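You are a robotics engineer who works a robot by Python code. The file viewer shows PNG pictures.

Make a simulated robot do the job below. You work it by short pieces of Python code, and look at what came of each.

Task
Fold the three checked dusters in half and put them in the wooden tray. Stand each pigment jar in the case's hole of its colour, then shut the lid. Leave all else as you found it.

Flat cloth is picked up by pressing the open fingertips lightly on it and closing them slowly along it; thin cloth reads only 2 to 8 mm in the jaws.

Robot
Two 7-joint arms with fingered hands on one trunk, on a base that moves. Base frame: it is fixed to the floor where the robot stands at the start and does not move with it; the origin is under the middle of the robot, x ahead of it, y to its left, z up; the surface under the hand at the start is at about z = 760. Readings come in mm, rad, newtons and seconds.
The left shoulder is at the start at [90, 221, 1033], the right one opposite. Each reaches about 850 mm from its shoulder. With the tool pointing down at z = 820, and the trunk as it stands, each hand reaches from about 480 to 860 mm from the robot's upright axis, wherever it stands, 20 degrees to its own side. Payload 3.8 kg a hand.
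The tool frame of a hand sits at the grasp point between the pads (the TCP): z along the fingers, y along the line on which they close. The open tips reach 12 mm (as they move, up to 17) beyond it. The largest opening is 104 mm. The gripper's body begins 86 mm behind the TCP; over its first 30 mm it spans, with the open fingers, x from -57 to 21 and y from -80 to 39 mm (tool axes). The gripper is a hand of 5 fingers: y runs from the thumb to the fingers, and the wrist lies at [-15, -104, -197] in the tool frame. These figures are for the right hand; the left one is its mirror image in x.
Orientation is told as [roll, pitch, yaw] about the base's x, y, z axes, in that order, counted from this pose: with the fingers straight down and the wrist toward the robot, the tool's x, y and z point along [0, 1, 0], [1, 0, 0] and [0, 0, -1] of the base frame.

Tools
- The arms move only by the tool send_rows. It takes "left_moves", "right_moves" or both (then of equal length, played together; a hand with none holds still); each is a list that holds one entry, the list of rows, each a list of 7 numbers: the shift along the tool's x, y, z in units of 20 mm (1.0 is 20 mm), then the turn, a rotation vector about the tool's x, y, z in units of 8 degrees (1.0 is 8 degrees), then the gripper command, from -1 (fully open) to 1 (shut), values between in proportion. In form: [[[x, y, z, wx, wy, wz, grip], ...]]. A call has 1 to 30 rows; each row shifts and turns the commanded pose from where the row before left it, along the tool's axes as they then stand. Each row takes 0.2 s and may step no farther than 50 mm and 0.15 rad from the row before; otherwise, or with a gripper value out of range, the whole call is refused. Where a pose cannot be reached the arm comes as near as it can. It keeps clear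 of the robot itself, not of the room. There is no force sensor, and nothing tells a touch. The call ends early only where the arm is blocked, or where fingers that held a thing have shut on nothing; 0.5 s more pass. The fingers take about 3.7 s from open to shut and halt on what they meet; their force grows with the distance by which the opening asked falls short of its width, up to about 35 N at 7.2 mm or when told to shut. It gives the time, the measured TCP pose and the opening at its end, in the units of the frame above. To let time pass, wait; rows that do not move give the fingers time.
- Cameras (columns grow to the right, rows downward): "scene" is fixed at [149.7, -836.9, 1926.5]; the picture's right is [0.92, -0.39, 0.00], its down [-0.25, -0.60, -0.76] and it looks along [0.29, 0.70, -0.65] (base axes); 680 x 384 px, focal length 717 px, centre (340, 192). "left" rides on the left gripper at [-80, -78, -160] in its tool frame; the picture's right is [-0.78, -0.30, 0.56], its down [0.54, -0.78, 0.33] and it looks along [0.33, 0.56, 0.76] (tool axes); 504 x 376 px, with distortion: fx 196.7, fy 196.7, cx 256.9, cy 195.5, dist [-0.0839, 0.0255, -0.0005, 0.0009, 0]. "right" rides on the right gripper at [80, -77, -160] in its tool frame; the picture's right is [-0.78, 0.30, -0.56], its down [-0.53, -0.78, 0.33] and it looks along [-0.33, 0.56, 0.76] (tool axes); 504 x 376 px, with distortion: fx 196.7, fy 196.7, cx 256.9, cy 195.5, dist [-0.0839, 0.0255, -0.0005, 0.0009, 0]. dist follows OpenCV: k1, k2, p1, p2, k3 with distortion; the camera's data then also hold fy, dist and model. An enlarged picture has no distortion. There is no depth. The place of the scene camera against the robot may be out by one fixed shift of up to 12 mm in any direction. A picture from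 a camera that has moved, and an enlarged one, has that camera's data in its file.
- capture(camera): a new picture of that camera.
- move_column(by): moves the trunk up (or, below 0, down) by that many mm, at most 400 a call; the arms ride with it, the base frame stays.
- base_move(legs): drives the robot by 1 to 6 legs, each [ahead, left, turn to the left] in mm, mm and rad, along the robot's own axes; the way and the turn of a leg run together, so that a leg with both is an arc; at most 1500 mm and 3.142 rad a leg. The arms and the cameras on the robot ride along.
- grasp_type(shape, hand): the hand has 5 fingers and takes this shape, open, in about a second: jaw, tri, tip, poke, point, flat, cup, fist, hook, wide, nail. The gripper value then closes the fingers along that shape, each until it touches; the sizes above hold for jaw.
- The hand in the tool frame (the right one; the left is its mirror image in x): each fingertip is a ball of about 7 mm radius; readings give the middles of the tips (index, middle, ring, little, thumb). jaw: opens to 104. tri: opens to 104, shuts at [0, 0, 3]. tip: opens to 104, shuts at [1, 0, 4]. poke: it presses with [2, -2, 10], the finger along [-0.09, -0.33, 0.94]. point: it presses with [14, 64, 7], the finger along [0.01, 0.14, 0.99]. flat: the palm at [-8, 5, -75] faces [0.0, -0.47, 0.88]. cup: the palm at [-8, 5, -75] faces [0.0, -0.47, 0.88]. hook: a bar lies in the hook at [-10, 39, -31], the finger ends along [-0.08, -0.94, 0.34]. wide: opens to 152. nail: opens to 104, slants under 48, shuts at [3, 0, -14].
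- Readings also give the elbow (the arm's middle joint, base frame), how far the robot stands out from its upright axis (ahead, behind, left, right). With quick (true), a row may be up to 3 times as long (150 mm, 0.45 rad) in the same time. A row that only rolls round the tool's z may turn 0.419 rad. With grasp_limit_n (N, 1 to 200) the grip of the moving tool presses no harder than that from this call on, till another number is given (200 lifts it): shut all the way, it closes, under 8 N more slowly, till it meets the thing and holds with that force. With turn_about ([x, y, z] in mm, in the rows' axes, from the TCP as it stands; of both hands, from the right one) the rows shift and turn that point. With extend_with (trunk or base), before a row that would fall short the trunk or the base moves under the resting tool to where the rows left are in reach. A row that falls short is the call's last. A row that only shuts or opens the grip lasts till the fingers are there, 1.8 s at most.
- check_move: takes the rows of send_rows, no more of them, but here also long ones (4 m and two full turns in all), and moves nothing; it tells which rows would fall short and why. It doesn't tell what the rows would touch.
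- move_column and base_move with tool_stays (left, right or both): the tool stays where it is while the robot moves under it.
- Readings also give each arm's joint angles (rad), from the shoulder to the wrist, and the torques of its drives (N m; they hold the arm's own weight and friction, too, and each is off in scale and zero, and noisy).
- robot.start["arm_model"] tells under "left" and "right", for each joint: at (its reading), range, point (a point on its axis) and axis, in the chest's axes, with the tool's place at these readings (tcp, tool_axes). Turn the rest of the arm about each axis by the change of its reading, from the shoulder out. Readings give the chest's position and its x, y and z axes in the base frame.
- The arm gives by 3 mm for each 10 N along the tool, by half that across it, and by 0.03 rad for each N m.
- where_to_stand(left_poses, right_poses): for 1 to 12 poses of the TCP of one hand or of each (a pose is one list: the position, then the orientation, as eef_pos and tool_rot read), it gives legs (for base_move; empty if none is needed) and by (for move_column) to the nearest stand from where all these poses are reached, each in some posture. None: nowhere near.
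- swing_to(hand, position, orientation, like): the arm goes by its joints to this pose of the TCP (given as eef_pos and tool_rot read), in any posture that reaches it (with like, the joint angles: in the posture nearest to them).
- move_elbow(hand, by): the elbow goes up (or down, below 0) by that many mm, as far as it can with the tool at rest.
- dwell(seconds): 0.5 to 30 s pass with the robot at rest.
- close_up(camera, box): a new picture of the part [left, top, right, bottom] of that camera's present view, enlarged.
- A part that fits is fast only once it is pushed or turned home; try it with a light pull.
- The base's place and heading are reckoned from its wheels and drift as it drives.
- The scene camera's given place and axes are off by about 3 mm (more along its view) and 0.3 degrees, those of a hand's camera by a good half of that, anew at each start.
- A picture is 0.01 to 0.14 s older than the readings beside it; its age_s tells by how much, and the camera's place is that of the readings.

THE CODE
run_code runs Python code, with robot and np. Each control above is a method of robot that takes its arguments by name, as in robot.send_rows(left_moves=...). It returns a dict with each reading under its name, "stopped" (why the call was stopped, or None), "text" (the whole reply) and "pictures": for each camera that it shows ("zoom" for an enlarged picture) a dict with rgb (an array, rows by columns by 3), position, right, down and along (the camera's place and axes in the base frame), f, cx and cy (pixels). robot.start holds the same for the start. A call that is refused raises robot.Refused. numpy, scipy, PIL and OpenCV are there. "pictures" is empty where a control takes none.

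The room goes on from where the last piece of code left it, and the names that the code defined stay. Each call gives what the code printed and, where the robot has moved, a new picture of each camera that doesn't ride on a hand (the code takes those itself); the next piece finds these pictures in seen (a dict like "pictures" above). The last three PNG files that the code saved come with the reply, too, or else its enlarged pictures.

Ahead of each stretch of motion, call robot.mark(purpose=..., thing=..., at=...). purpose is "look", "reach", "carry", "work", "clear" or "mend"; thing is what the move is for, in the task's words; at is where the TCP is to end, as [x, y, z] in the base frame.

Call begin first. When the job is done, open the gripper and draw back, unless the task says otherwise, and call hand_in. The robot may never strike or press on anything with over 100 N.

Request:
begin()

```text
The code runs in /workdir/runs/start0.
time_s: 0.0
left_eef_pos: [429.3, 279.2, 1019.5]
left_tool_rot: [0.007, 0.0, 0.007]
left_opening: 103.6
left_shape: jaw
left_fingertips: [[-6.1, 57.6, 2.7], [10.5, 59.6, 4.2], [27.4, 59.5, -0.1], [43.1, 57.1, -19.1], [0.8, -58.8, 1.9]]
left_joint angles: [1.484, 1.417, -0.494, 2.309, 1.51, -1.712, 0.812]
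left_joint torques: [4.8, 2.45, 6.06, -0.89, -0.39, 0.48, -0.06]
left_elbow: [154.1, 508.0, 1035.9]
right_eef_pos: [458.3, -51.6, 1011.5]
right_tool_rot: [0.002, 0.0, 0.005]
right_opening: 103.6
right_shape: jaw
right_fingertips: [[5.9, 58.3, 3.0], [-11.2, 58.9, 3.9], [-28.5, 59.1, -0.5], [-42.8, 57.1, -19.8], [-0.8, -58.3, 2.1]]
right_joint angles: [2.224, 0.688, -1.354, 2.135, -1.731, 1.71, -1.731]
right_joint torques: [10.53, 0.02, 7.42, -4.31, -0.77, -0.21, -0.03]
right_elbow: [315.1, -383.9, 1126.9]
trunk travel left (down, up): [-126.0, 331.0]
robot x, y, heading: [-2.4, 2.9, 0.004]
stands out: [540.0, 320.0, 580.0, 440.0]
chest position: [51.8, 0.1, 1043.9]
chest axes: [[0.9596, 0.0, -0.2814], [0.0, 1.0, -0.0001], [0.2814, 0.0001, 0.9596]]
at 0 s; pictures: scene
```

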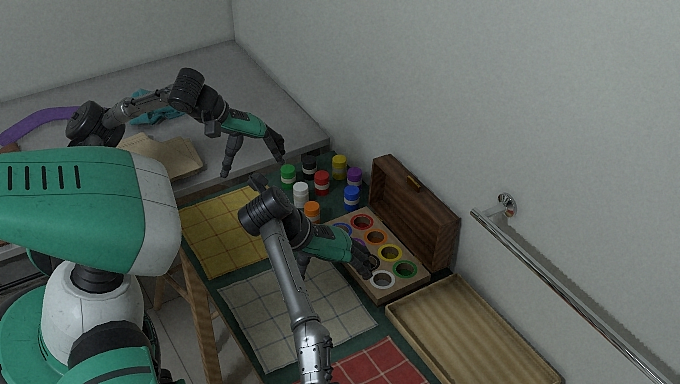

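```python
import numpy as np, json
from PIL import Image
print(robot.start.keys())
for k,v in robot.start.items():
    if k not in ('pictures',): print(k, v if k!='text' else '')
def save(p,name,scale=1):
    im=Image.fromarray(np.asarray(p['rgb']).astype(np.uint8))
    if scale!=1: im=im.resize((int(im.width*scale),int(im.height*scale)),Image.LANCZOS)
    im.save(name)
def info(p): return {k:(v if k!='rgb' else v.shape) for k,v in p.items()}
r=robot.capture(camera='left'); pl0=r['pictures']['left']; save(pl0,'l.png',2); print(info(pl0))
r=robot.capture(camera='right'); pr0=r['pictures']['right']; save(pr0,'r.png',2); print(info(pr0))
r=robot.close_up(camera='scene',box=[250,130,480,320]); z=r['pictures']['zoom']; save(z,'z.png'); print(info(z))
print(info(robot.start['pictures']['scene']))
```

```text
dict_keys(['stopped', 'text', 'time_s', 'left_eef_pos', 'left_tool_rot', 'left_opening', 'left_shape', 'left_fingertips', 'left_joint angles', 'left_joint torques', 'left_elbow', 'right_eef_pos', 'right_tool_rot', 'right_opening', 'right_shape', 'right_fingertips', 'right_joint angles', 'right_joint torques', 'right_elbow', 'trunk travel left (down, up)', 'robot x, y, heading', 'stands out', 'chest position', 'chest axes', 'pictures', 'arm_model'])
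stopped None
text 
time_s 0.0
left_eef_pos [429.3, 279.2, 1019.5]
left_tool_rot [0.007, 0.0, 0.007]
left_opening 103.6
left_shape jaw
left_fingertips [[-6.1, 57.6, 2.7], [10.5, 59.6, 4.2], [27.4, 59.5, -0.1], [43.1, 57.1, -19.1], [0.8, -58.8, 1.9]]
left_joint angles [1.484, 1.417, -0.494, 2.309, 1.51, -1.712, 0.812]
left_joint torques [4.8, 2.45, 6.06, -0.89, -0.39, 0.48, -0.06]
left_elbow [154.1, 508.0, 1035.9]
right_eef_pos [458.3, -51.6, 1011.5]
right_tool_rot [0.002, 0.0, 0.005]
right_opening 103.6
right_shape jaw
right_fingertips [[5.9, 58.3, 3.0], [-11.2, 58.9, 3.9], [-28.5, 59.1, -0.5], [-42.8, 57.1, -19.8], [-0.8, -58.3, 2.1]]
right_joint angles [2.224, 0.688, -1.354, 2.135, -1.731, 1.71, -1.731]
right_joint torques [10.53, 0.02, 7.42, -4.31, -0.77, -0.21, -0.03]
right_elbow [315.1, -383.9, 1126.9]
trunk travel left (down, up) [-126.0, 331.0]
robot x, y, heading [-2.4, 2.9, 0.004]
stands out [540.0, 320.0, 580.0, 440.0]
chest position [51.8, 0.1, 1043.9]
chest axes [[0.9596, 0.0, -0.2814], [0.0, 1.0, -0.0001], [0.2814, 0.0001, 0.9596]]
arm_model {'left': {'at': [1.48301, 1.41721, -0.49463, 2.30925, 1.50901, -1.71234, 0.81158], 'range': [[-1.15192, 2.96706], [-0.40143, 2.56563], [-2.56563, 2.56563], [0.03491, 2.51327], [-2.86234, 2.86234], [-2.00713, 2.00713], [-3.00197, 3.00197]], 'point': [[39.6, 152.0, 0.2], [39.6, 221.0, 0.2], [53.0, 307.6, -1.0], [100.2, 507.5, 21.0], [145.8, 452.2, 103.2], [212.7, 291.9, 243.1], [256.9, 292.4, 210.2]], 'axis': [[0.0, -1.0, -0.0001], [0.0873, -0.0001, 0.9962], [-0.1523, -0.9882, 0.0133], [0.8251, -0.1345, -0.5488], [-0.2999, 0.7189, -0.6271], [-0.427, -0.689, -0.5856], [-0.8023, -0.0102, 0.5969]], 'slides': [False, False, False, False, False, False, False], 'tcp': [368.6, 279.1, 83.1], 'tool_axes': [[-0.0087, 0.9999, 0.0054],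 [0.9595, 0.0068, 0.2815], [0.2815, 0.0076, -0.9595]]}, 'right': {'at': [2.22337, 0.68749, -1.35385, 2.13489, -1.73172, 1.7113, -1.73172], 'range': [[-1.15192, 2.96706], [-0.40143, 2.56563], [-2.56563, 2.56563], [0.03491, 2.51327], [-2.86234, 2.86234], [-2.00713, 2.00713], [-3.00197, 3.00197]], 'point': [[39.6, -152.1, 0.2], [39.6, -221.2, 0.2], [93.4, -276.8, 41.3], [229.6, -384.2, 153.5], [248.3, -285.5, 196.1], [243.2, -67.6, 243.2], [287.3, -67.4, 210.4]], 'axis': [[0.0, -1.0, -0.0001], [0.6075, 0.0001, -0.7943], [0.6139, -0.6346, 0.4695], [-0.7017, -0.1664, 0.6927], [-0.0228, 0.9771, 0.2116], [-0.5905, 0.1576, -0.7915], [0.802, 0.0047, -0.5974]], 'slides': [False, False, False, False, False, False, False], 'tcp': [398.8, -51.7, 83.3], 'tool_axes': [[-0.0053, 1.0, 0.0008], [0.9597, 0.0049, 0.281], [0.281, 0.0022, -0.9597]]}}
{'position': array([ 353.1,  197.9, 1179.8]), 'right': array([-0.2911, -0.774 , -0.5623]), 'down': array([-0.78  ,  0.5323, -0.3289]), 'along': array([ 0.5539,  0.3428, -0.7587]), 'f': 196.7, 'cx': 256.9, 'cy': 195.5, 'fy': 196.7, 'dist': array([-0.0839,  0.0255, -0.0005,  0.0009,  0.    ]), 'model': 'radial', 'age_s': 0.028, 'rgb': (376, 504, 3)}
{'position': array([ 379.6,   27.6, 1171.1]), 'right': array([ 0.2994, -0.7758,  0.5553]), 'down': array([-0.7746, -0.5375, -0.3331]), 'along': array([ 0.557 , -0.3304, -0.762 ]), 'f': 196.7, 'cx': 256.9, 'cy': 195.5, 'fy': 196.7, 'dist': array([-0.0839,  0.0255, -0.0005,  0.0009,  0.    ]), 'model': 'radial', 'age_s': 0.025, 'rgb': (376, 504, 3)}
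{'position': array([ 149.7, -836.9, 1926.5]), 'right': array([ 0.9219, -0.3873,  0.    ]), 'down': array([-0.2528, -0.6016, -0.7577]), 'along': array([ 0.2935,  0.6986, -0.6526]), 'f': 1448.2, 'cx': 289.5, 'cy': 125.3, 'age_s': 0.044, 'rgb': (384, 680, 3)}
{'position': array([ 149.7, -836.9, 1926.5]), 'right': array([ 0.9219, -0.3873,  0.    ]), 'down': array([-0.2528, -0.6016, -0.7577]), 'along': array([ 0.2935,  0.6986, -0.6526]), 'f': 716.6, 'cx': 340.0, 'cy': 192.0, 'age_s': 0.044, 'rgb': (384, 680, 3)}
at 0 s; pictures: l.png, r.png, z.png
```

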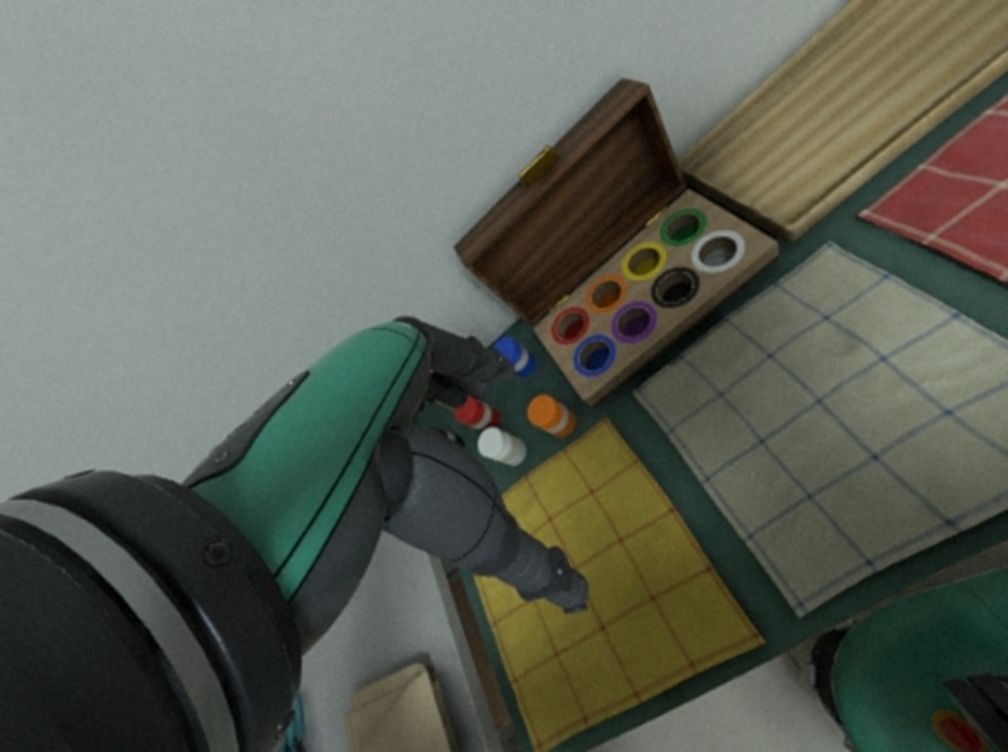

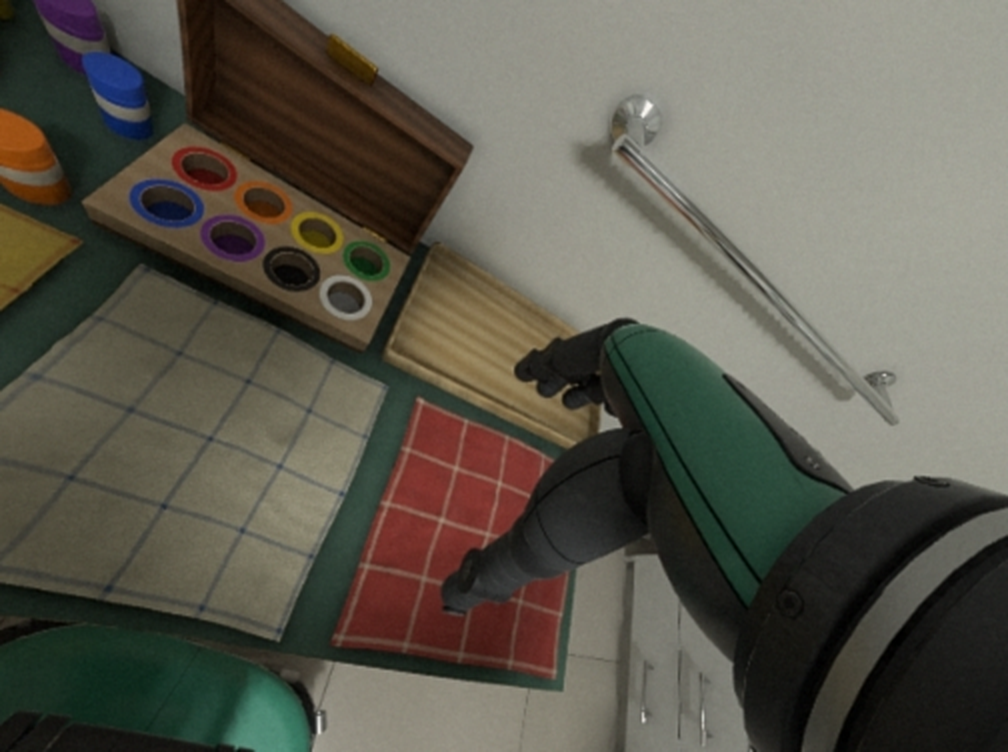

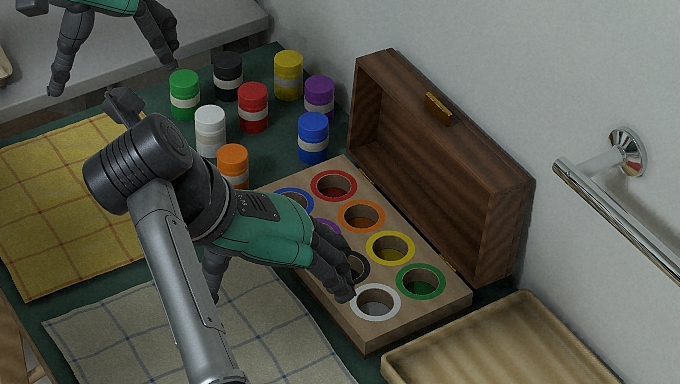

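```python
import cv2
from scipy.spatial.transform import Rotation as Rot
def ray(p,u,v):
    if 'dist' in p and p.get('dist') is not None:
        K=np.array([[p['f'],0,p['cx']],[0,p.get('fy',p['f']),p['cy']],[0,0,1.]])
        x,y=cv2.undistortPointsIter(np.array([[[u,v]]],float),K,np.array(p['dist'],float),None,None,(3,100,1e-9))[0,0]
    else:
        x=(u-p['cx'])/p['f'];y=(v-p['cy'])/p['f']
    d=np.array(p['along'])+x*np.array(p['right'])+y*np.array(p['down'])
    return np.array(p['position'],float),d/np.linalg.norm(d)
def hit(p,u,v,z):
    o,d=ray(p,u,v); return o+d*(z-o[2])/d[2]
def proj(p,P):
    q=np.array(P,float)-np.array(p['position'])
    x=q@np.array(p['right'])/(q@np.array(p['along']));y=q@np.array(p['down'])/(q@np.array(p['along']))
    if 'dist' in p and p.get('dist') is not None:
        k1,k2,p1,p2,k3=p['dist'];r2=x*x+y*y;s=1+k1*r2+k2*r2*r2+k3*r2**3
        x,y=x*s+2*p1*x*y+p2*(r2+2*x*x),y*s+p1*(r2+2*y*y)+2*p2*x*y
    return np.array([p['cx']+p['f']*x,p['cy']+p['f']*y])
def tri(*rays):
    A=np.zeros((3,3));b=np.zeros(3)
    for o,d in rays:
        M=np.eye(3)-np.outer(d,d);A+=M;b+=M@o
    P=np.linalg.solve(A,b)
    return P,[float(np.linalg.norm(np.cross(P-o,d))) for o,d in rays]
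def zoom(cam,box,name,scale=1):
    z=robot.close_up(camera=cam,box=list(map(int,box)))['pictures']['zoom']; save(z,name,scale); return z
np.set_printoptions(precision=1,suppress=True,linewidth=160)
def ortho(p,x0,x1,y0,y1,z,res=1.0):
    # top view: image up = +x, image left = +y
    xs=np.arange(x1,x0,-res); ys=np.arange(y1,y0,-res)
    X,Y=np.meshgrid(xs,ys,indexing='ij')
    Q=np.stack([X,Y,np.full_like(X,z)],-1)-np.array(p['position'])
    w=Q@np.array(p['along']); x=Q@np.array(p['right'])/w; y=Q@np.array(p['down'])/w
    bad=(w<=0)|(x*x+y*y>4.0)
    if 'dist' in p and p.get('dist') is not None:
        k1,k2,p1,p2,k3=p['dist'];r2=x*x+y*y;s=1+k1*r2+k2*r2*r2+k3*r2**3
        x,y=x*s+2*p1*x*y+p2*(r2+2*x*x),y*s+p1*(r2+2*y*y)+2*p2*x*y
    U=(p['cx']+p['f']*x).astype(np.float32);V=(p['cy']+p['f']*y).astype(np.float32)
    U[bad]=-10
    return cv2.remap(np.asarray(p['rgb']).astype(np.uint8),U,V,cv2.INTER_CUBIC)
def grid(im,x1,y1,res,step=50):
    im=im.copy()
    H,W=im.shape[:2]
    for x in range(-2000,2000,step):
        v=int(round((x1-x)/res))
        if 0<=v<H:
            im[v,::4]=(255,255,255); cv2.putText(im,str(x),(2,v-2),0,0.4,(255,255,0),1)
        u=int(round((y1-x)/res))
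        if 0<=u<W:
            im[::4,u]=(255,255,255); cv2.putText(im,str(x),(u+2,12),0,0.4,(255,255,0),1)
    return im
def osave(p,name,x0,x1,y0,y1,z,res=1.0,step=50,gain=1.0):
    im=ortho(p,x0,x1,y0,y1,z,res); im=np.clip(im.astype(float)*gain,0,255).astype(np.uint8)
    Image.fromarray(grid(im,x1,y1,res,step)).save(name)
ps0=robot.capture(camera='scene')['pictures']['scene']
osave(ps0,'os.png',200,900,-750,550,760,1.0,100,1.5)
osave(pl0,'ol.png',200,900,-750,550,760,1.0,100,1.5)
osave(pr0,'or.png',200,900,-750,550,760,1.0,100,1.5)
```

```text
at 0 s; pictures: os.png, ol.png, or.png
```

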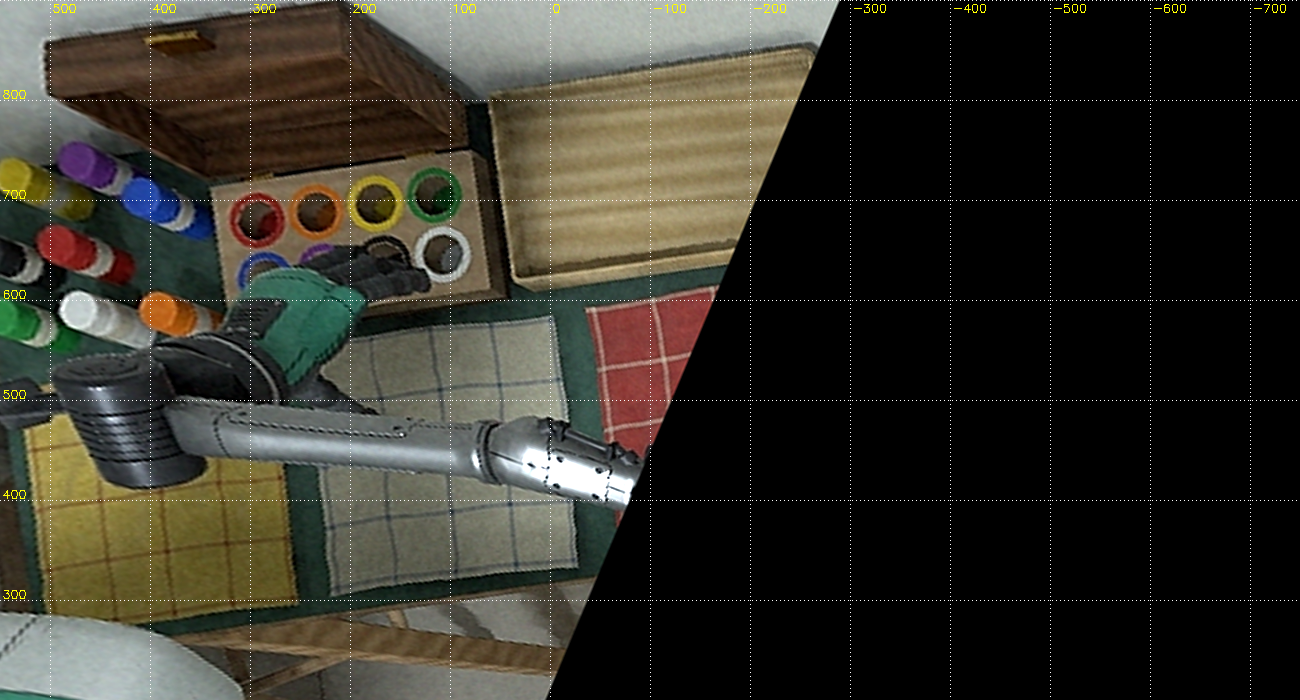

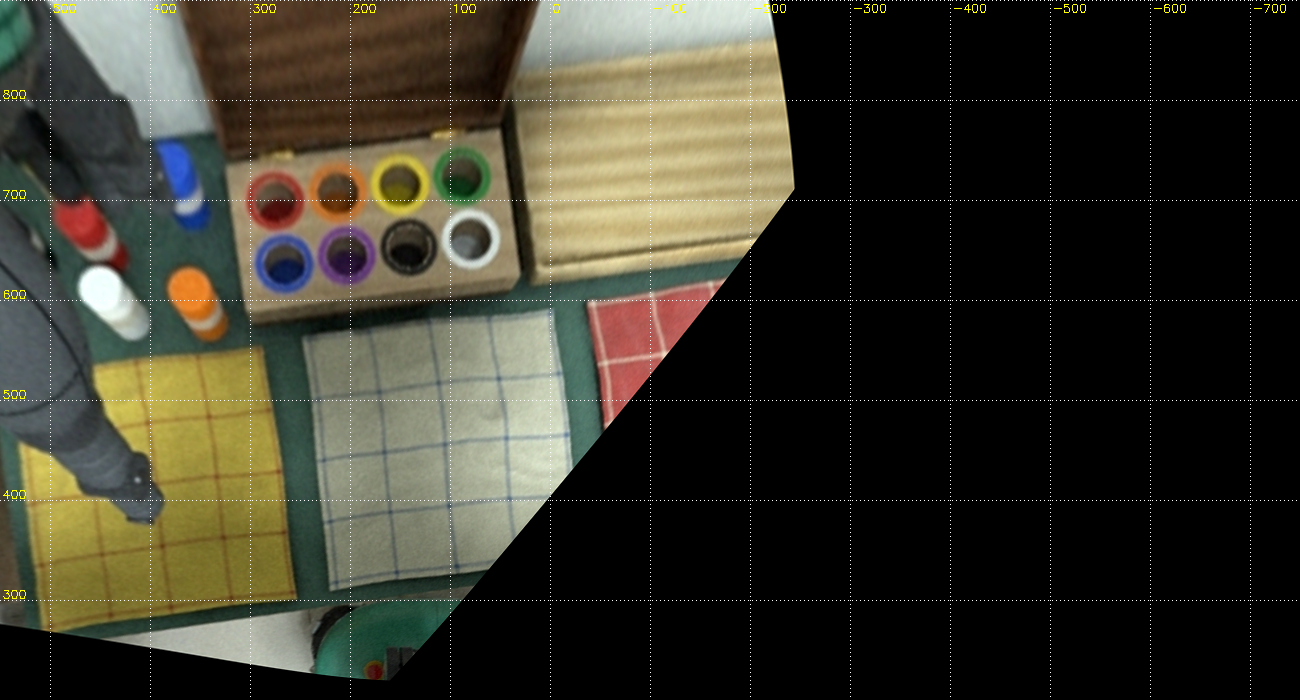

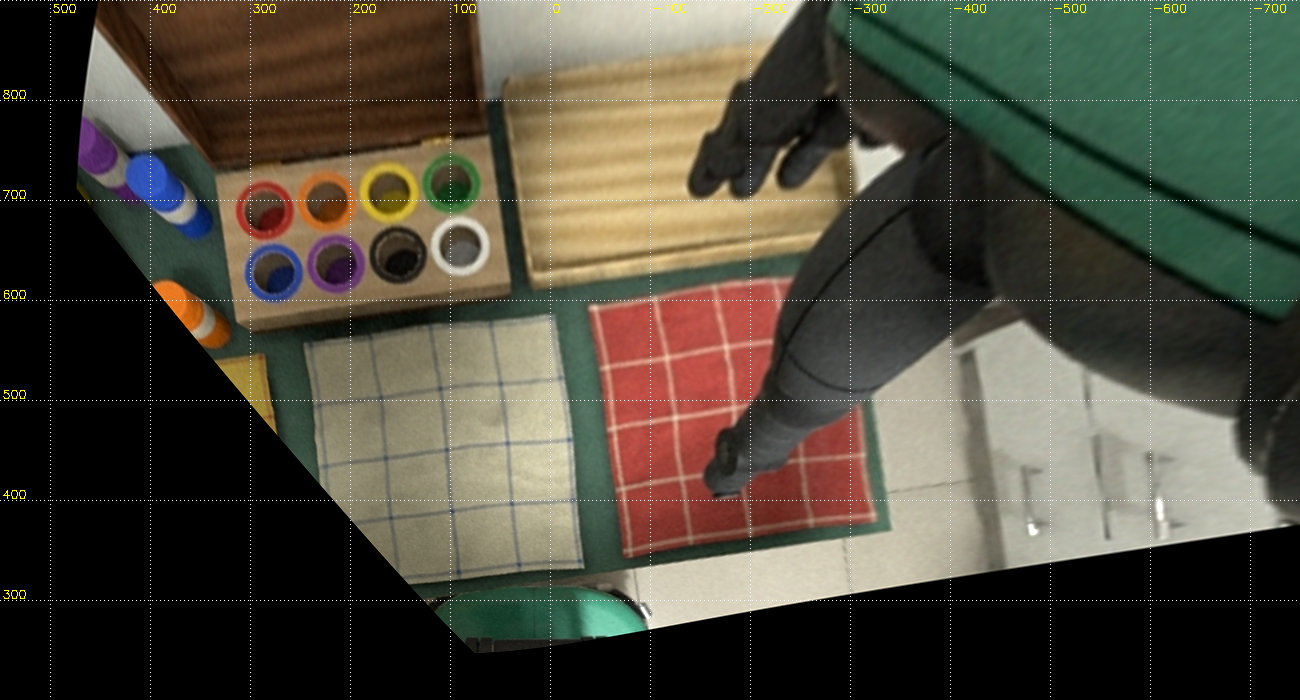

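```python
zs1=zoom('scene',[270,145,380,230],'a.png',2)
zs2=zoom('scene',[320,140,480,310],'b.png',2)
zs3=zoom('scene',[370,180,680,384],'c.png',2)
print(info(zs1),info(zs2),info(zs3))
```

```text
{'position': array([ 149.7, -836.9, 1926.5]), 'right': array([ 0.9, -0.4,  0. ]), 'down': array([-0.3, -0.6, -0.8]), 'along': array([ 0.3,  0.7, -0.7]), 'f': 3237.1, 'cx': 407.8, 'cy': 212.3, 'age_s': 0.044, 'rgb': (384, 680, 3)} {'position': array([ 149.7, -836.9, 1926.5]), 'right': array([ 0.9, -0.4,  0. ]), 'down': array([-0.3, -0.6, -0.8]), 'along': array([ 0.3,  0.7, -0.7]), 'f': 1618.6, 'cx': 204.5, 'cy': 117.5, 'age_s': 0.044, 'rgb': (384, 680, 3)} {'position': array([ 149.7, -836.9, 1926.5]), 'right': array([ 0.9, -0.4,  0. ]), 'down': array([-0.3, -0.6, -0.8]), 'along': array([ 0.3,  0.7, -0.7]), 'f': 1348.8, 'cx': 40.0, 'cy': 22.6, 'age_s': 0.044, 'rgb': (384, 680, 3)}
at 0 s; pictures: a.png, b.png, c.png
```

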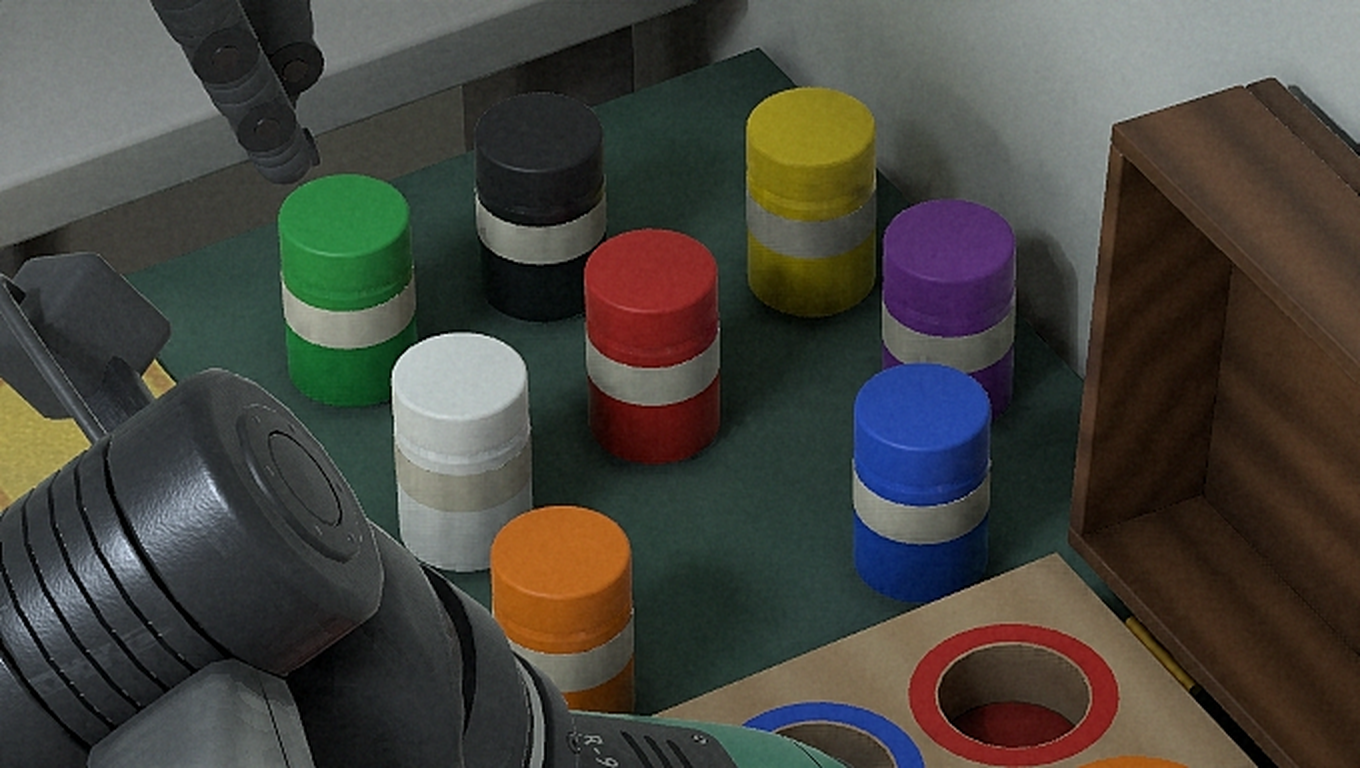

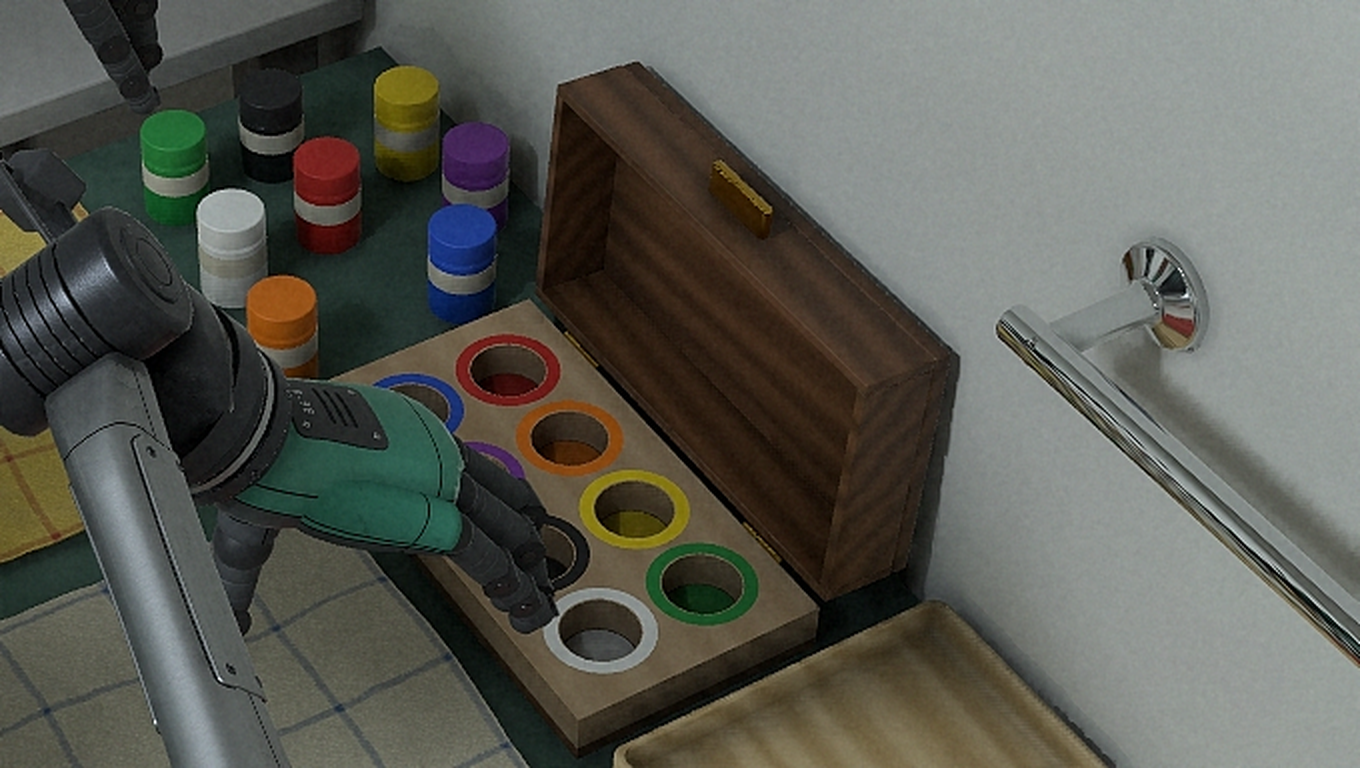

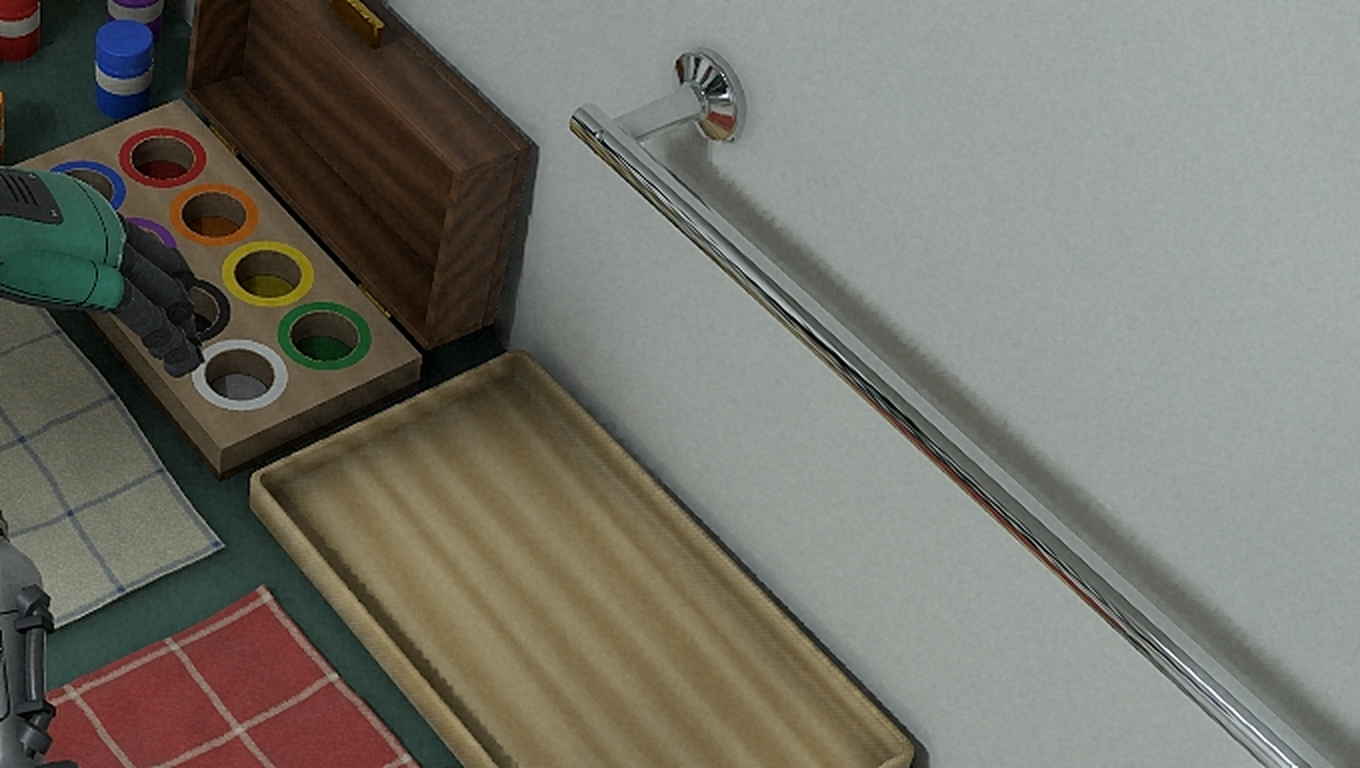

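```python
zl1=zoom('left',[215,30,400,240],'a.png',2)
zr1=zoom('right',[0,0,245,190],'b.png',2)
zr2=zoom('right',[180,30,470,240],'c.png',2)
print(info(zl1),info(zr1),info(zr2))
```

```text
{'position': array([ 353.1,  197.9, 1179.8]), 'right': array([-0.3, -0.8, -0.6]), 'down': array([-0.8,  0.5, -0.3]), 'along': array([ 0.6,  0.3, -0.8]), 'f': 331.3, 'cx': 160.5, 'cy': 297.9, 'age_s': 0.028, 'rgb': (376, 504, 3)} {'position': array([ 379.6,   27.6, 1171.1]), 'right': array([ 0.3, -0.8,  0.6]), 'down': array([-0.8, -0.5, -0.3]), 'along': array([ 0.6, -0.3, -0.8]), 'f': 362.3, 'cx': 517.3, 'cy': 386.5, 'age_s': 0.025, 'rgb': (376, 504, 3)} {'position': array([ 379.6,   27.6, 1171.1]), 'right': array([ 0.3, -0.8,  0.6]), 'down': array([-0.8, -0.5, -0.3]), 'along': array([ 0.6, -0.3, -0.8]), 'f': 320.3, 'cx': 133.0, 'cy': 292.3, 'age_s': 0.025, 'rgb': (376, 504, 3)}
at 0 s; pictures: a.png, b.png, c.png
```

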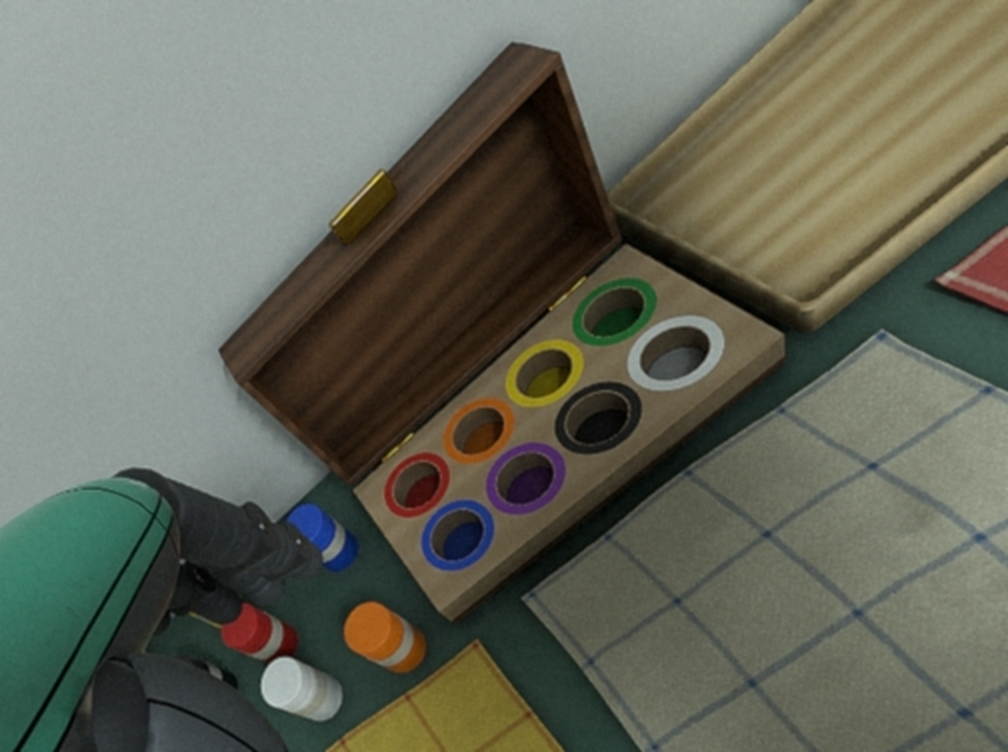

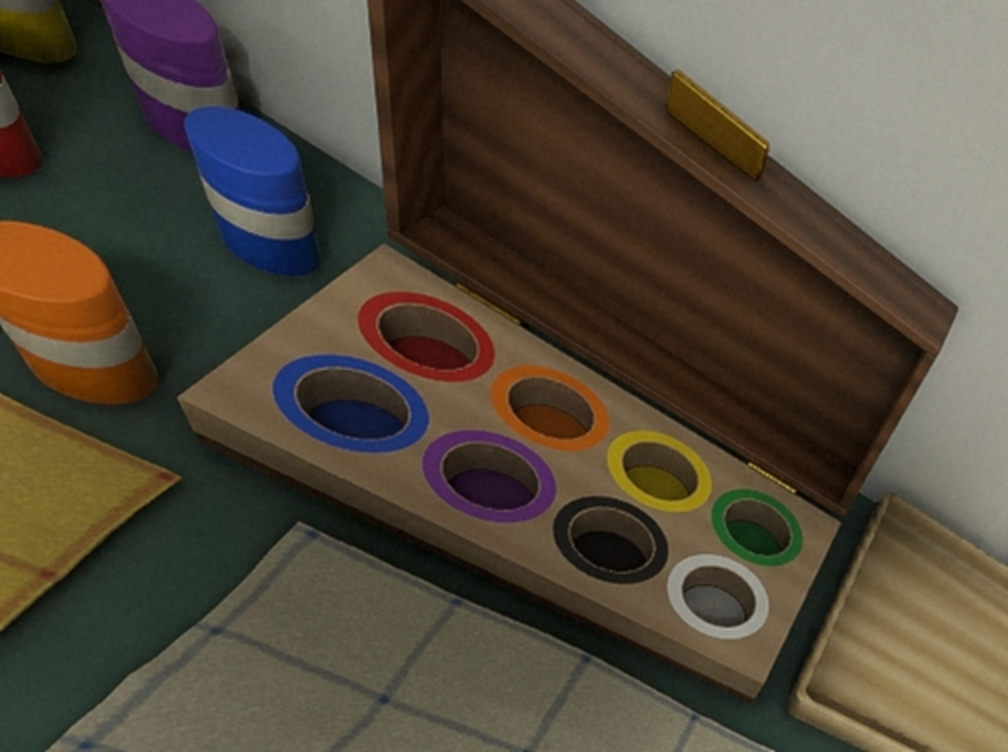

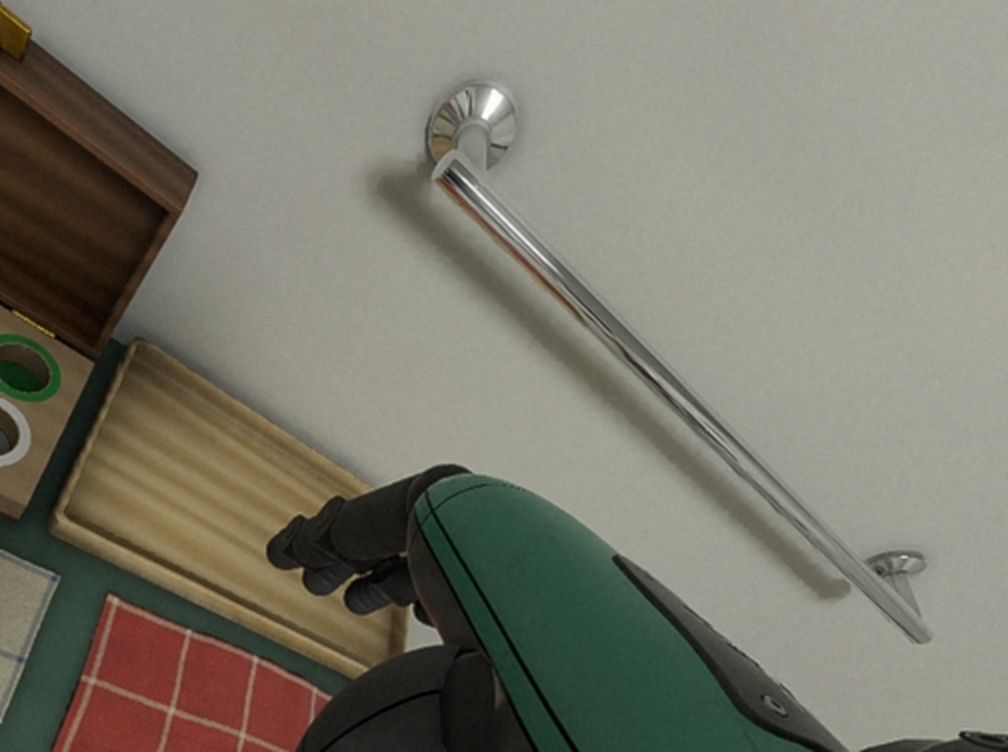

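```python
def R2(p,u,v): return ray(p,u/2,v/2)
pts={
'red':[(508,370),(416,485),(426,336)],
'orange':[(569,438),(479,430),(549,407)],
'yellow':[(634,509),(544,372),(659,471)],
'green':[(702,584),(614,311),(757,527)],
'white':[(601,630),(675,353),(718,596)],
'black':[None,(598,417),(610,539)],
'purple':[None,(526,478),(489,476)],
'blue':[None,(458,535),(350,402)],
'cBL':[(529,299),(353,489),(386,244)],
'cBR':[(817,608),(625,244),(841,521)],
'cFR':[(578,721),(785,334),(762,681)],
'cFL':[None,(441,613),(178,398)],
'lidrimL':[(558,87),(239,383),None],
'lidrimR':[(864,391),(559,54),(938,351)],
'lidbackL':[(640,62),(219,350),None],
'lidbackR':[(951,352),(514,42),(958,307)],
'tabL':[(718,161),(330,225),(675,70)],
'tabR':[(771,211),(383,170),(768,143)],
'greyFL':[None,(522,598),(299,522)],
'yelFR':[None,(477,641),(181,478)],
}
for k,v in pts.items():
    rs=[R2(p,*q) for p,q in zip((zs2,zl1,zr1),v) if q]
    P,e=tri(*rs); s=f'{k:9s} {P} {np.array(e)}'
    if v[1] and v[2]:
        P2,e2=tri(R2(zl1,*v[1]),R2(zr1,*v[2])); s+=f'  LR {P2} {np.array(e2)}'
    print(s)
print('rail end',tri(R2(zs3,583,113),R2(zr2,447,165)))
print('rail rosette',tri(R2(zs3,712,95),R2(zr2,473,123)))
print('greyFR',tri(R2(zs3,225,547),R2(zr2,60,577),R2(zl1,881,331)))
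print('redFL',tri(R2(zs3,264,586),R2(zr2,109,594),R2(zl1,936,282)))
print('trayBL',tri(R2(zs3,517,352),R2(zr2,138,341)))
print('trayFL',tri(R2(zs3,255,477),R2(zr2,55,522),R2(zl1,808,312)))
```

```text
red       [670.5 268.6 786.6] [2.7 3.7 1.6]  LR [669.4 268.3 789.9] [2.5 2.5]
orange    [677.7 209.8 787.7] [2.6 3.3 1.5]  LR [676.  209.6 791.5] [2.1 2.1]
yellow    [686.3 152.  787.2] [2.3 3.2 1.2]  LR [686.2 152.3 789.1] [2.1 2.1]
green     [694.8  94.1 786.8] [2.2 2.7 0.5]  LR [695.9  94.5 787. ] [1.5 1.5]
white     [637.3  86.2 785.8] [1.7 2.5 0.8]  LR [638.5  86.3 785.6] [1.6 1.6]
black     [627.9 144.2 789.4] [1.9 1.9]  LR [627.9 144.2 789.4] [1.9 1.9]
purple    [619.1 201.5 790.1] [2.2 2.2]  LR [619.1 201.5 790.1] [2.2 2.2]
blue      [610.  258.9 791.9] [2.2 2.2]  LR [610.  258.9 791.9] [2.2 2.2]
cBL       [703.  313.  788.4] [3.4 4.4 1.1]  LR [705.2 314.4 788.1] [2.7 2.7]
cBR       [739.3  59.2 787. ] [3.2 2.7 1.2]  LR [745.6  58.9 782.6] [0.8 0.8]
cFR       [604.4  39.9 785.6] [2.5 2.1 0.4]  LR [605.9  40.  785.5] [0.8 0.8]
cFL       [568.  295.2 787.1] [2.1 2.1]  LR [568.  295.2 787.1] [2.1 2.1]
lidrimL   [713.6 311.8 927.1] [2.3 2.3]
lidrimR   [750.3  60.7 924.5] [3.1 2.6 0.7]  LR [754.5  60.9 923.5] [0.8 0.8]
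lidbackL  [762.6 318.8 923.5] [2.6 2.6]
lidbackR  [798.2  67.5 922.5] [0.7 0.4 0.5]  LR [799.5  67.5 922.1] [0.2 0.2]
tabL      [750.7 211.3 942.9] [1.8 1.9 0.6]  LR [750.8 211.7 943.8] [1.1 1.1]
tabR      [757.4 169.3 942.4] [2.  1.3 0.9]  LR [756.7 169.7 943.8] [0.4 0.4]
greyFL    [559.2 246.9 760.2] [2.4 2.4]  LR [559.2 246.9 760.2] [2.4 2.4]
yelFR     [550.6 288.5 756.4] [2.6 2.6]  LR [550.6 288.5 756.4] [2.6 2.6]
rail end (array([ 751.1,  -36.1, 1046.2]), [0.2697628951253779, 0.26976289512533325])
rail rosette (array([ 819.7,  -44.3, 1044.6]), [2.4627342091560194, 2.4627342091560127])
greyFR (array([587.4,  -3.6, 758.1]), [1.7925200337428195, 1.740513814076191, 2.7478439220023456])
redFL (array([594.5, -37.6, 760.6]), [1.7072693732763469, 2.10641436539467, 2.5656031613411963])
trayBL (array([791.6,  42.5, 782.1]), [0.4807729357183953, 0.48077293571857893])
trayFL (array([613.8,  19.6, 776.8]), [0.8853014872488588, 3.402953408489438, 2.601066934264797])
at 0 s; pictures: none, as the robot has not moved
```

```python
zs4=zoom('scene',[0,20,360,384],'a.png',2)
zl2=zoom('left',[130,200,504,376],'b.png',2)
zr3=zoom('right',[0,180,400,376],'c.png',2)
print(info(zs4),info(zl2),info(zr3))
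```

```text
{'position': array([ 149.7, -836.9, 1926.5]), 'right': array([ 0.9, -0.4,  0. ]), 'down': array([-0.3, -0.6, -0.8]), 'along': array([ 0.3,  0.7, -0.7]), 'f': 755.9, 'cx': 358.7, 'cy': 181.5, 'age_s': 0.044, 'rgb': (384, 680, 3)} {'position': array([ 353.1,  197.9, 1179.8]), 'right': array([-0.3, -0.8, -0.6]), 'down': array([-0.8,  0.5, -0.3]), 'along': array([ 0.6,  0.3, -0.8]), 'f': 247.2, 'cx': 171.8, 'cy': 111.9, 'age_s': 0.028, 'rgb': (376, 504, 3)} {'position': array([ 379.6,   27.6, 1171.1]), 'right': array([ 0.3, -0.8,  0.6]), 'down': array([-0.8, -0.5, -0.3]), 'along': array([ 0.6, -0.3, -0.8]), 'f': 230.8, 'cx': 324.0, 'cy': 129.5, 'age_s': 0.025, 'rgb': (376, 504, 3)}
at 0 s; pictures: a.png, b.png, c.png
```

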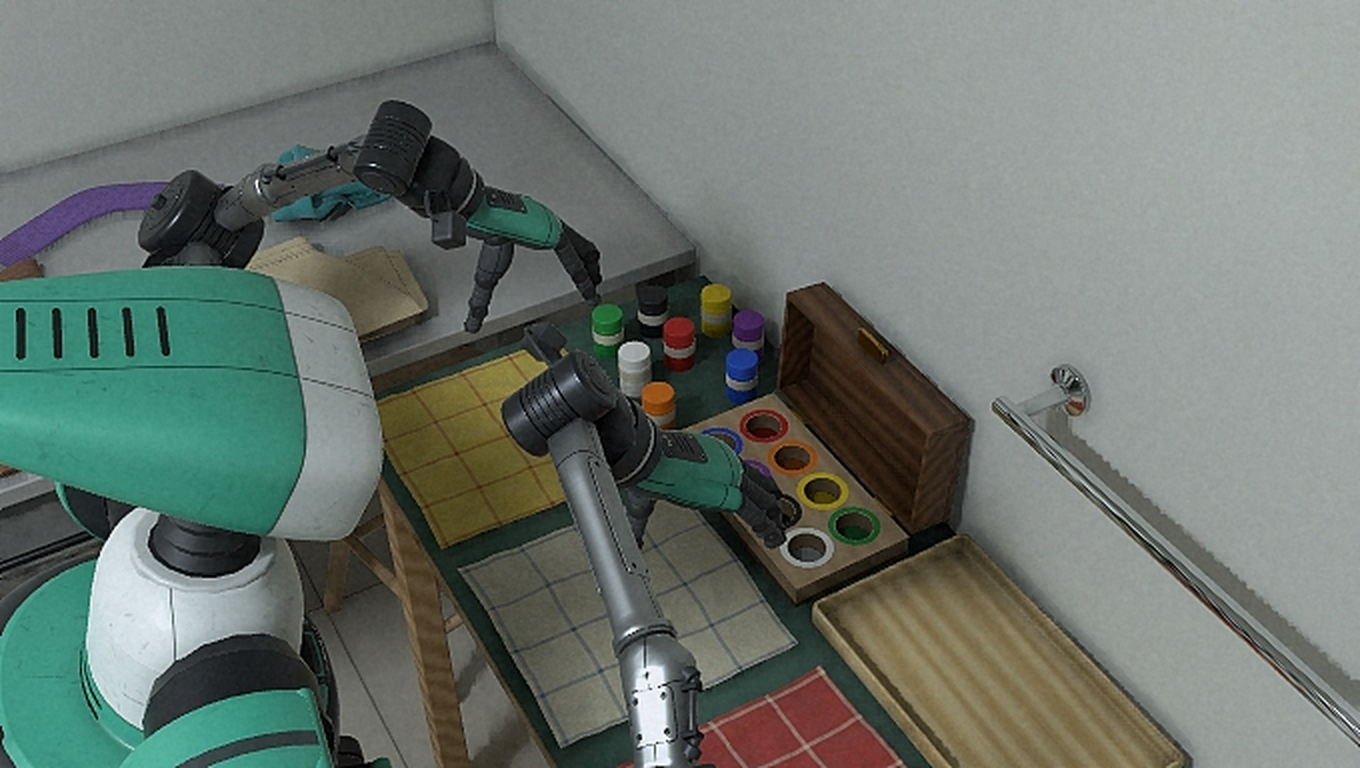

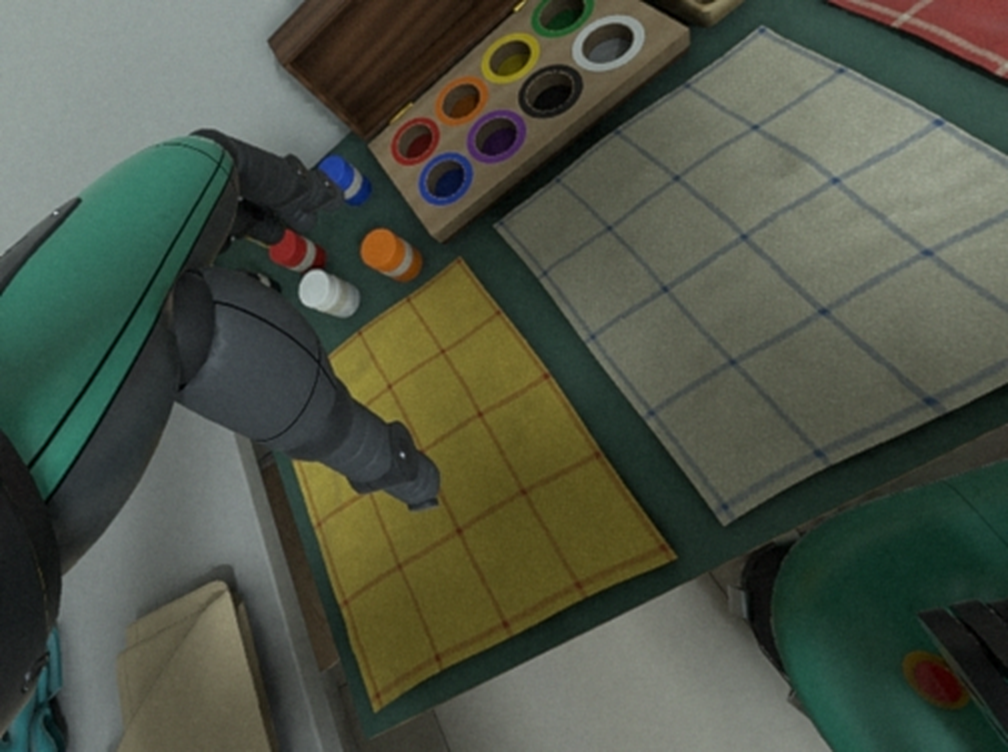

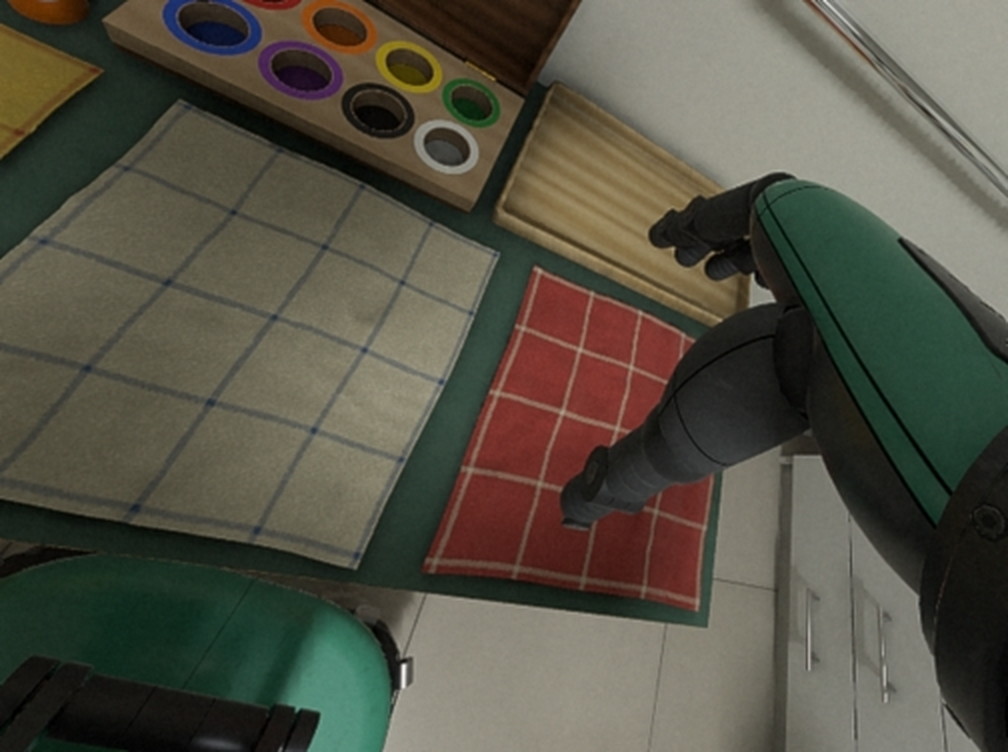

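```python
TH=np.radians(7.9)
U=np.array([np.cos(TH),np.sin(TH),0]);V=np.array([-np.sin(TH),np.cos(TH),0]);Z=np.array([0,0,1.])
def uv(P): P=np.array(P,float); return np.array([P@U,P@V,P[2]])
def xy(u,v,z): return u*U+v*V+z*Z
def H2(p,u,v,z): return hit(p,u/2,v/2,z)
for z in (760,780,800,820,850):
    print(z,'bench',uv(H2(zs4,697,247,z)),uv(H2(zs4,372,365,z)),'|',uv(H2(zl2,237,432,z)),uv(H2(zl2,320,745,z)))
print('cabinet',uv(H2(zr3,780,465,0)),uv(H2(zr3,775,750,0)), uv(H2(zr3,795,460,80)),uv(H2(zr3,788,750,80)))
print('leg back foot',uv(H2(zs4,332,612,0)))
for z in (700,600,500,400,300,200,100,0): print(z,uv(H2(zs4,395,510,z)),uv(H2(zs4,452,766,z)))
zt=759
print('yellow',[uv(H2(zl2,*q,zt)) for q in [(460,257),(678,560),(376,711)]],[uv(H2(zs4,*q,zt)) for q in [(524,349),(441,548)]])
print('grey L',[uv(H2(zl2,*q,zt)) for q in [(494,226),(762,25),(725,525)]])
print('grey R',[uv(H2(zr3,*q,zt)) for q in [(180,100),(500,253),(358,568)]])
print('grey S',[uv(H2(zs4,*q,zt)) for q in [(457,569),(562,747),(797,645)]])
print('red',[uv(H2(zr3,*q,zt)) for q in [(535,266),(424,572),(699,611)]],uv(H2(zs4,820,666,zt)))
print('table',uv(H2(zr3,709,627,zt)),uv(H2(zl2,368,738,zt)),uv(H2(zs1,759,47,zt)))
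print('tray',[uv(H2(zs3,*q,782)) for q in [(517,350),(253,475),(915,750)]],uv(H2(zr3,748,310,782)))
```

```text
760 bench [819.5 527.1 760. ] [372.  520.2 760. ] | [586.  519.3 760. ] [329.2 523.8 760. ]
780 bench [806.  503.5 780. ] [366.2 496.7 780. ] | [576.  501.6 780. ] [331.4 505.9 780. ]
800 bench [792.6 479.9 800. ] [360.4 473.2 800. ] | [566.  483.9 800. ] [333.7 488.  800. ]
820 bench [779.1 456.3 820. ] [354.6 449.8 820. ] | [556.1 466.2 820. ] [336. 470. 820.]
850 bench [758.8 420.9 850. ] [345.9 414.5 850. ] | [541.1 439.6 850. ] [339.4 443.2 850. ]
cabinet [  668.3 -1310.5     0. ] [  -28.8 -1337.      0. ] [  679.4 -1290.6    80. ] [   -1.  -1293.8    80. ]
leg back foot [312.4 858.7   0. ]
700 [322.  342.6 700. ] [244.2  -0.4 700. ]
600 [345.5 439.8 600. ] [261.4  68.8 600. ]
500 [369.  536.9 500. ] [278.6 138.1 500. ]
400 [392.6 634.1 400. ] [295.8 207.3 400. ]
300 [416.1 731.3 300. ] [313.  276.5 300. ]
200 [439.7 828.5 200. ] [330.2 345.7 200. ]
100 [463.2 925.7 100. ] [347.4 415.  100. ]
0 [ 486.7 1022.9    0. ] [364.6 484.2   0. ]
yellow [array([587. , 209.7, 759. ]), array([331.6, 210.3, 759. ]), array([332.1, 463.6, 759. ])] [array([539.3, 456.4, 759. ]), array([328.9, 209.8, 759. ])]
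grey L [array([590.5, 167.9, 759. ]), array([584.2, -84.1, 759. ]), array([336.2, 174.5, 759. ])]
grey R [array([585.3, 167.1, 759. ]), array([580.8, -85.9, 759. ]), array([325.4, -80.5, 759. ])]
grey S [array([331.7, 174.7, 759. ]), array([328.5, -73.7, 759. ]), array([577.2, -84.7, 759. ])]
red [array([ 583.8, -121.6,  759. ]), array([ 328.6, -123.1,  759. ]), array([ 330.5, -378. ,  759. ])] [ 582.3 -117.3  759. ]
table [ 319.7 -392.1  759. ] [320.6 478.4 759. ] [798.2 472.3 759. ]
tray [array([790.5, -65.7, 782. ]), array([608.7, -65.9, 782. ]), array([ 794.7, -382.5,  782. ])] [ 640.4 -384.   782. ]
at 0 s; pictures: none, as the robot has not moved
```

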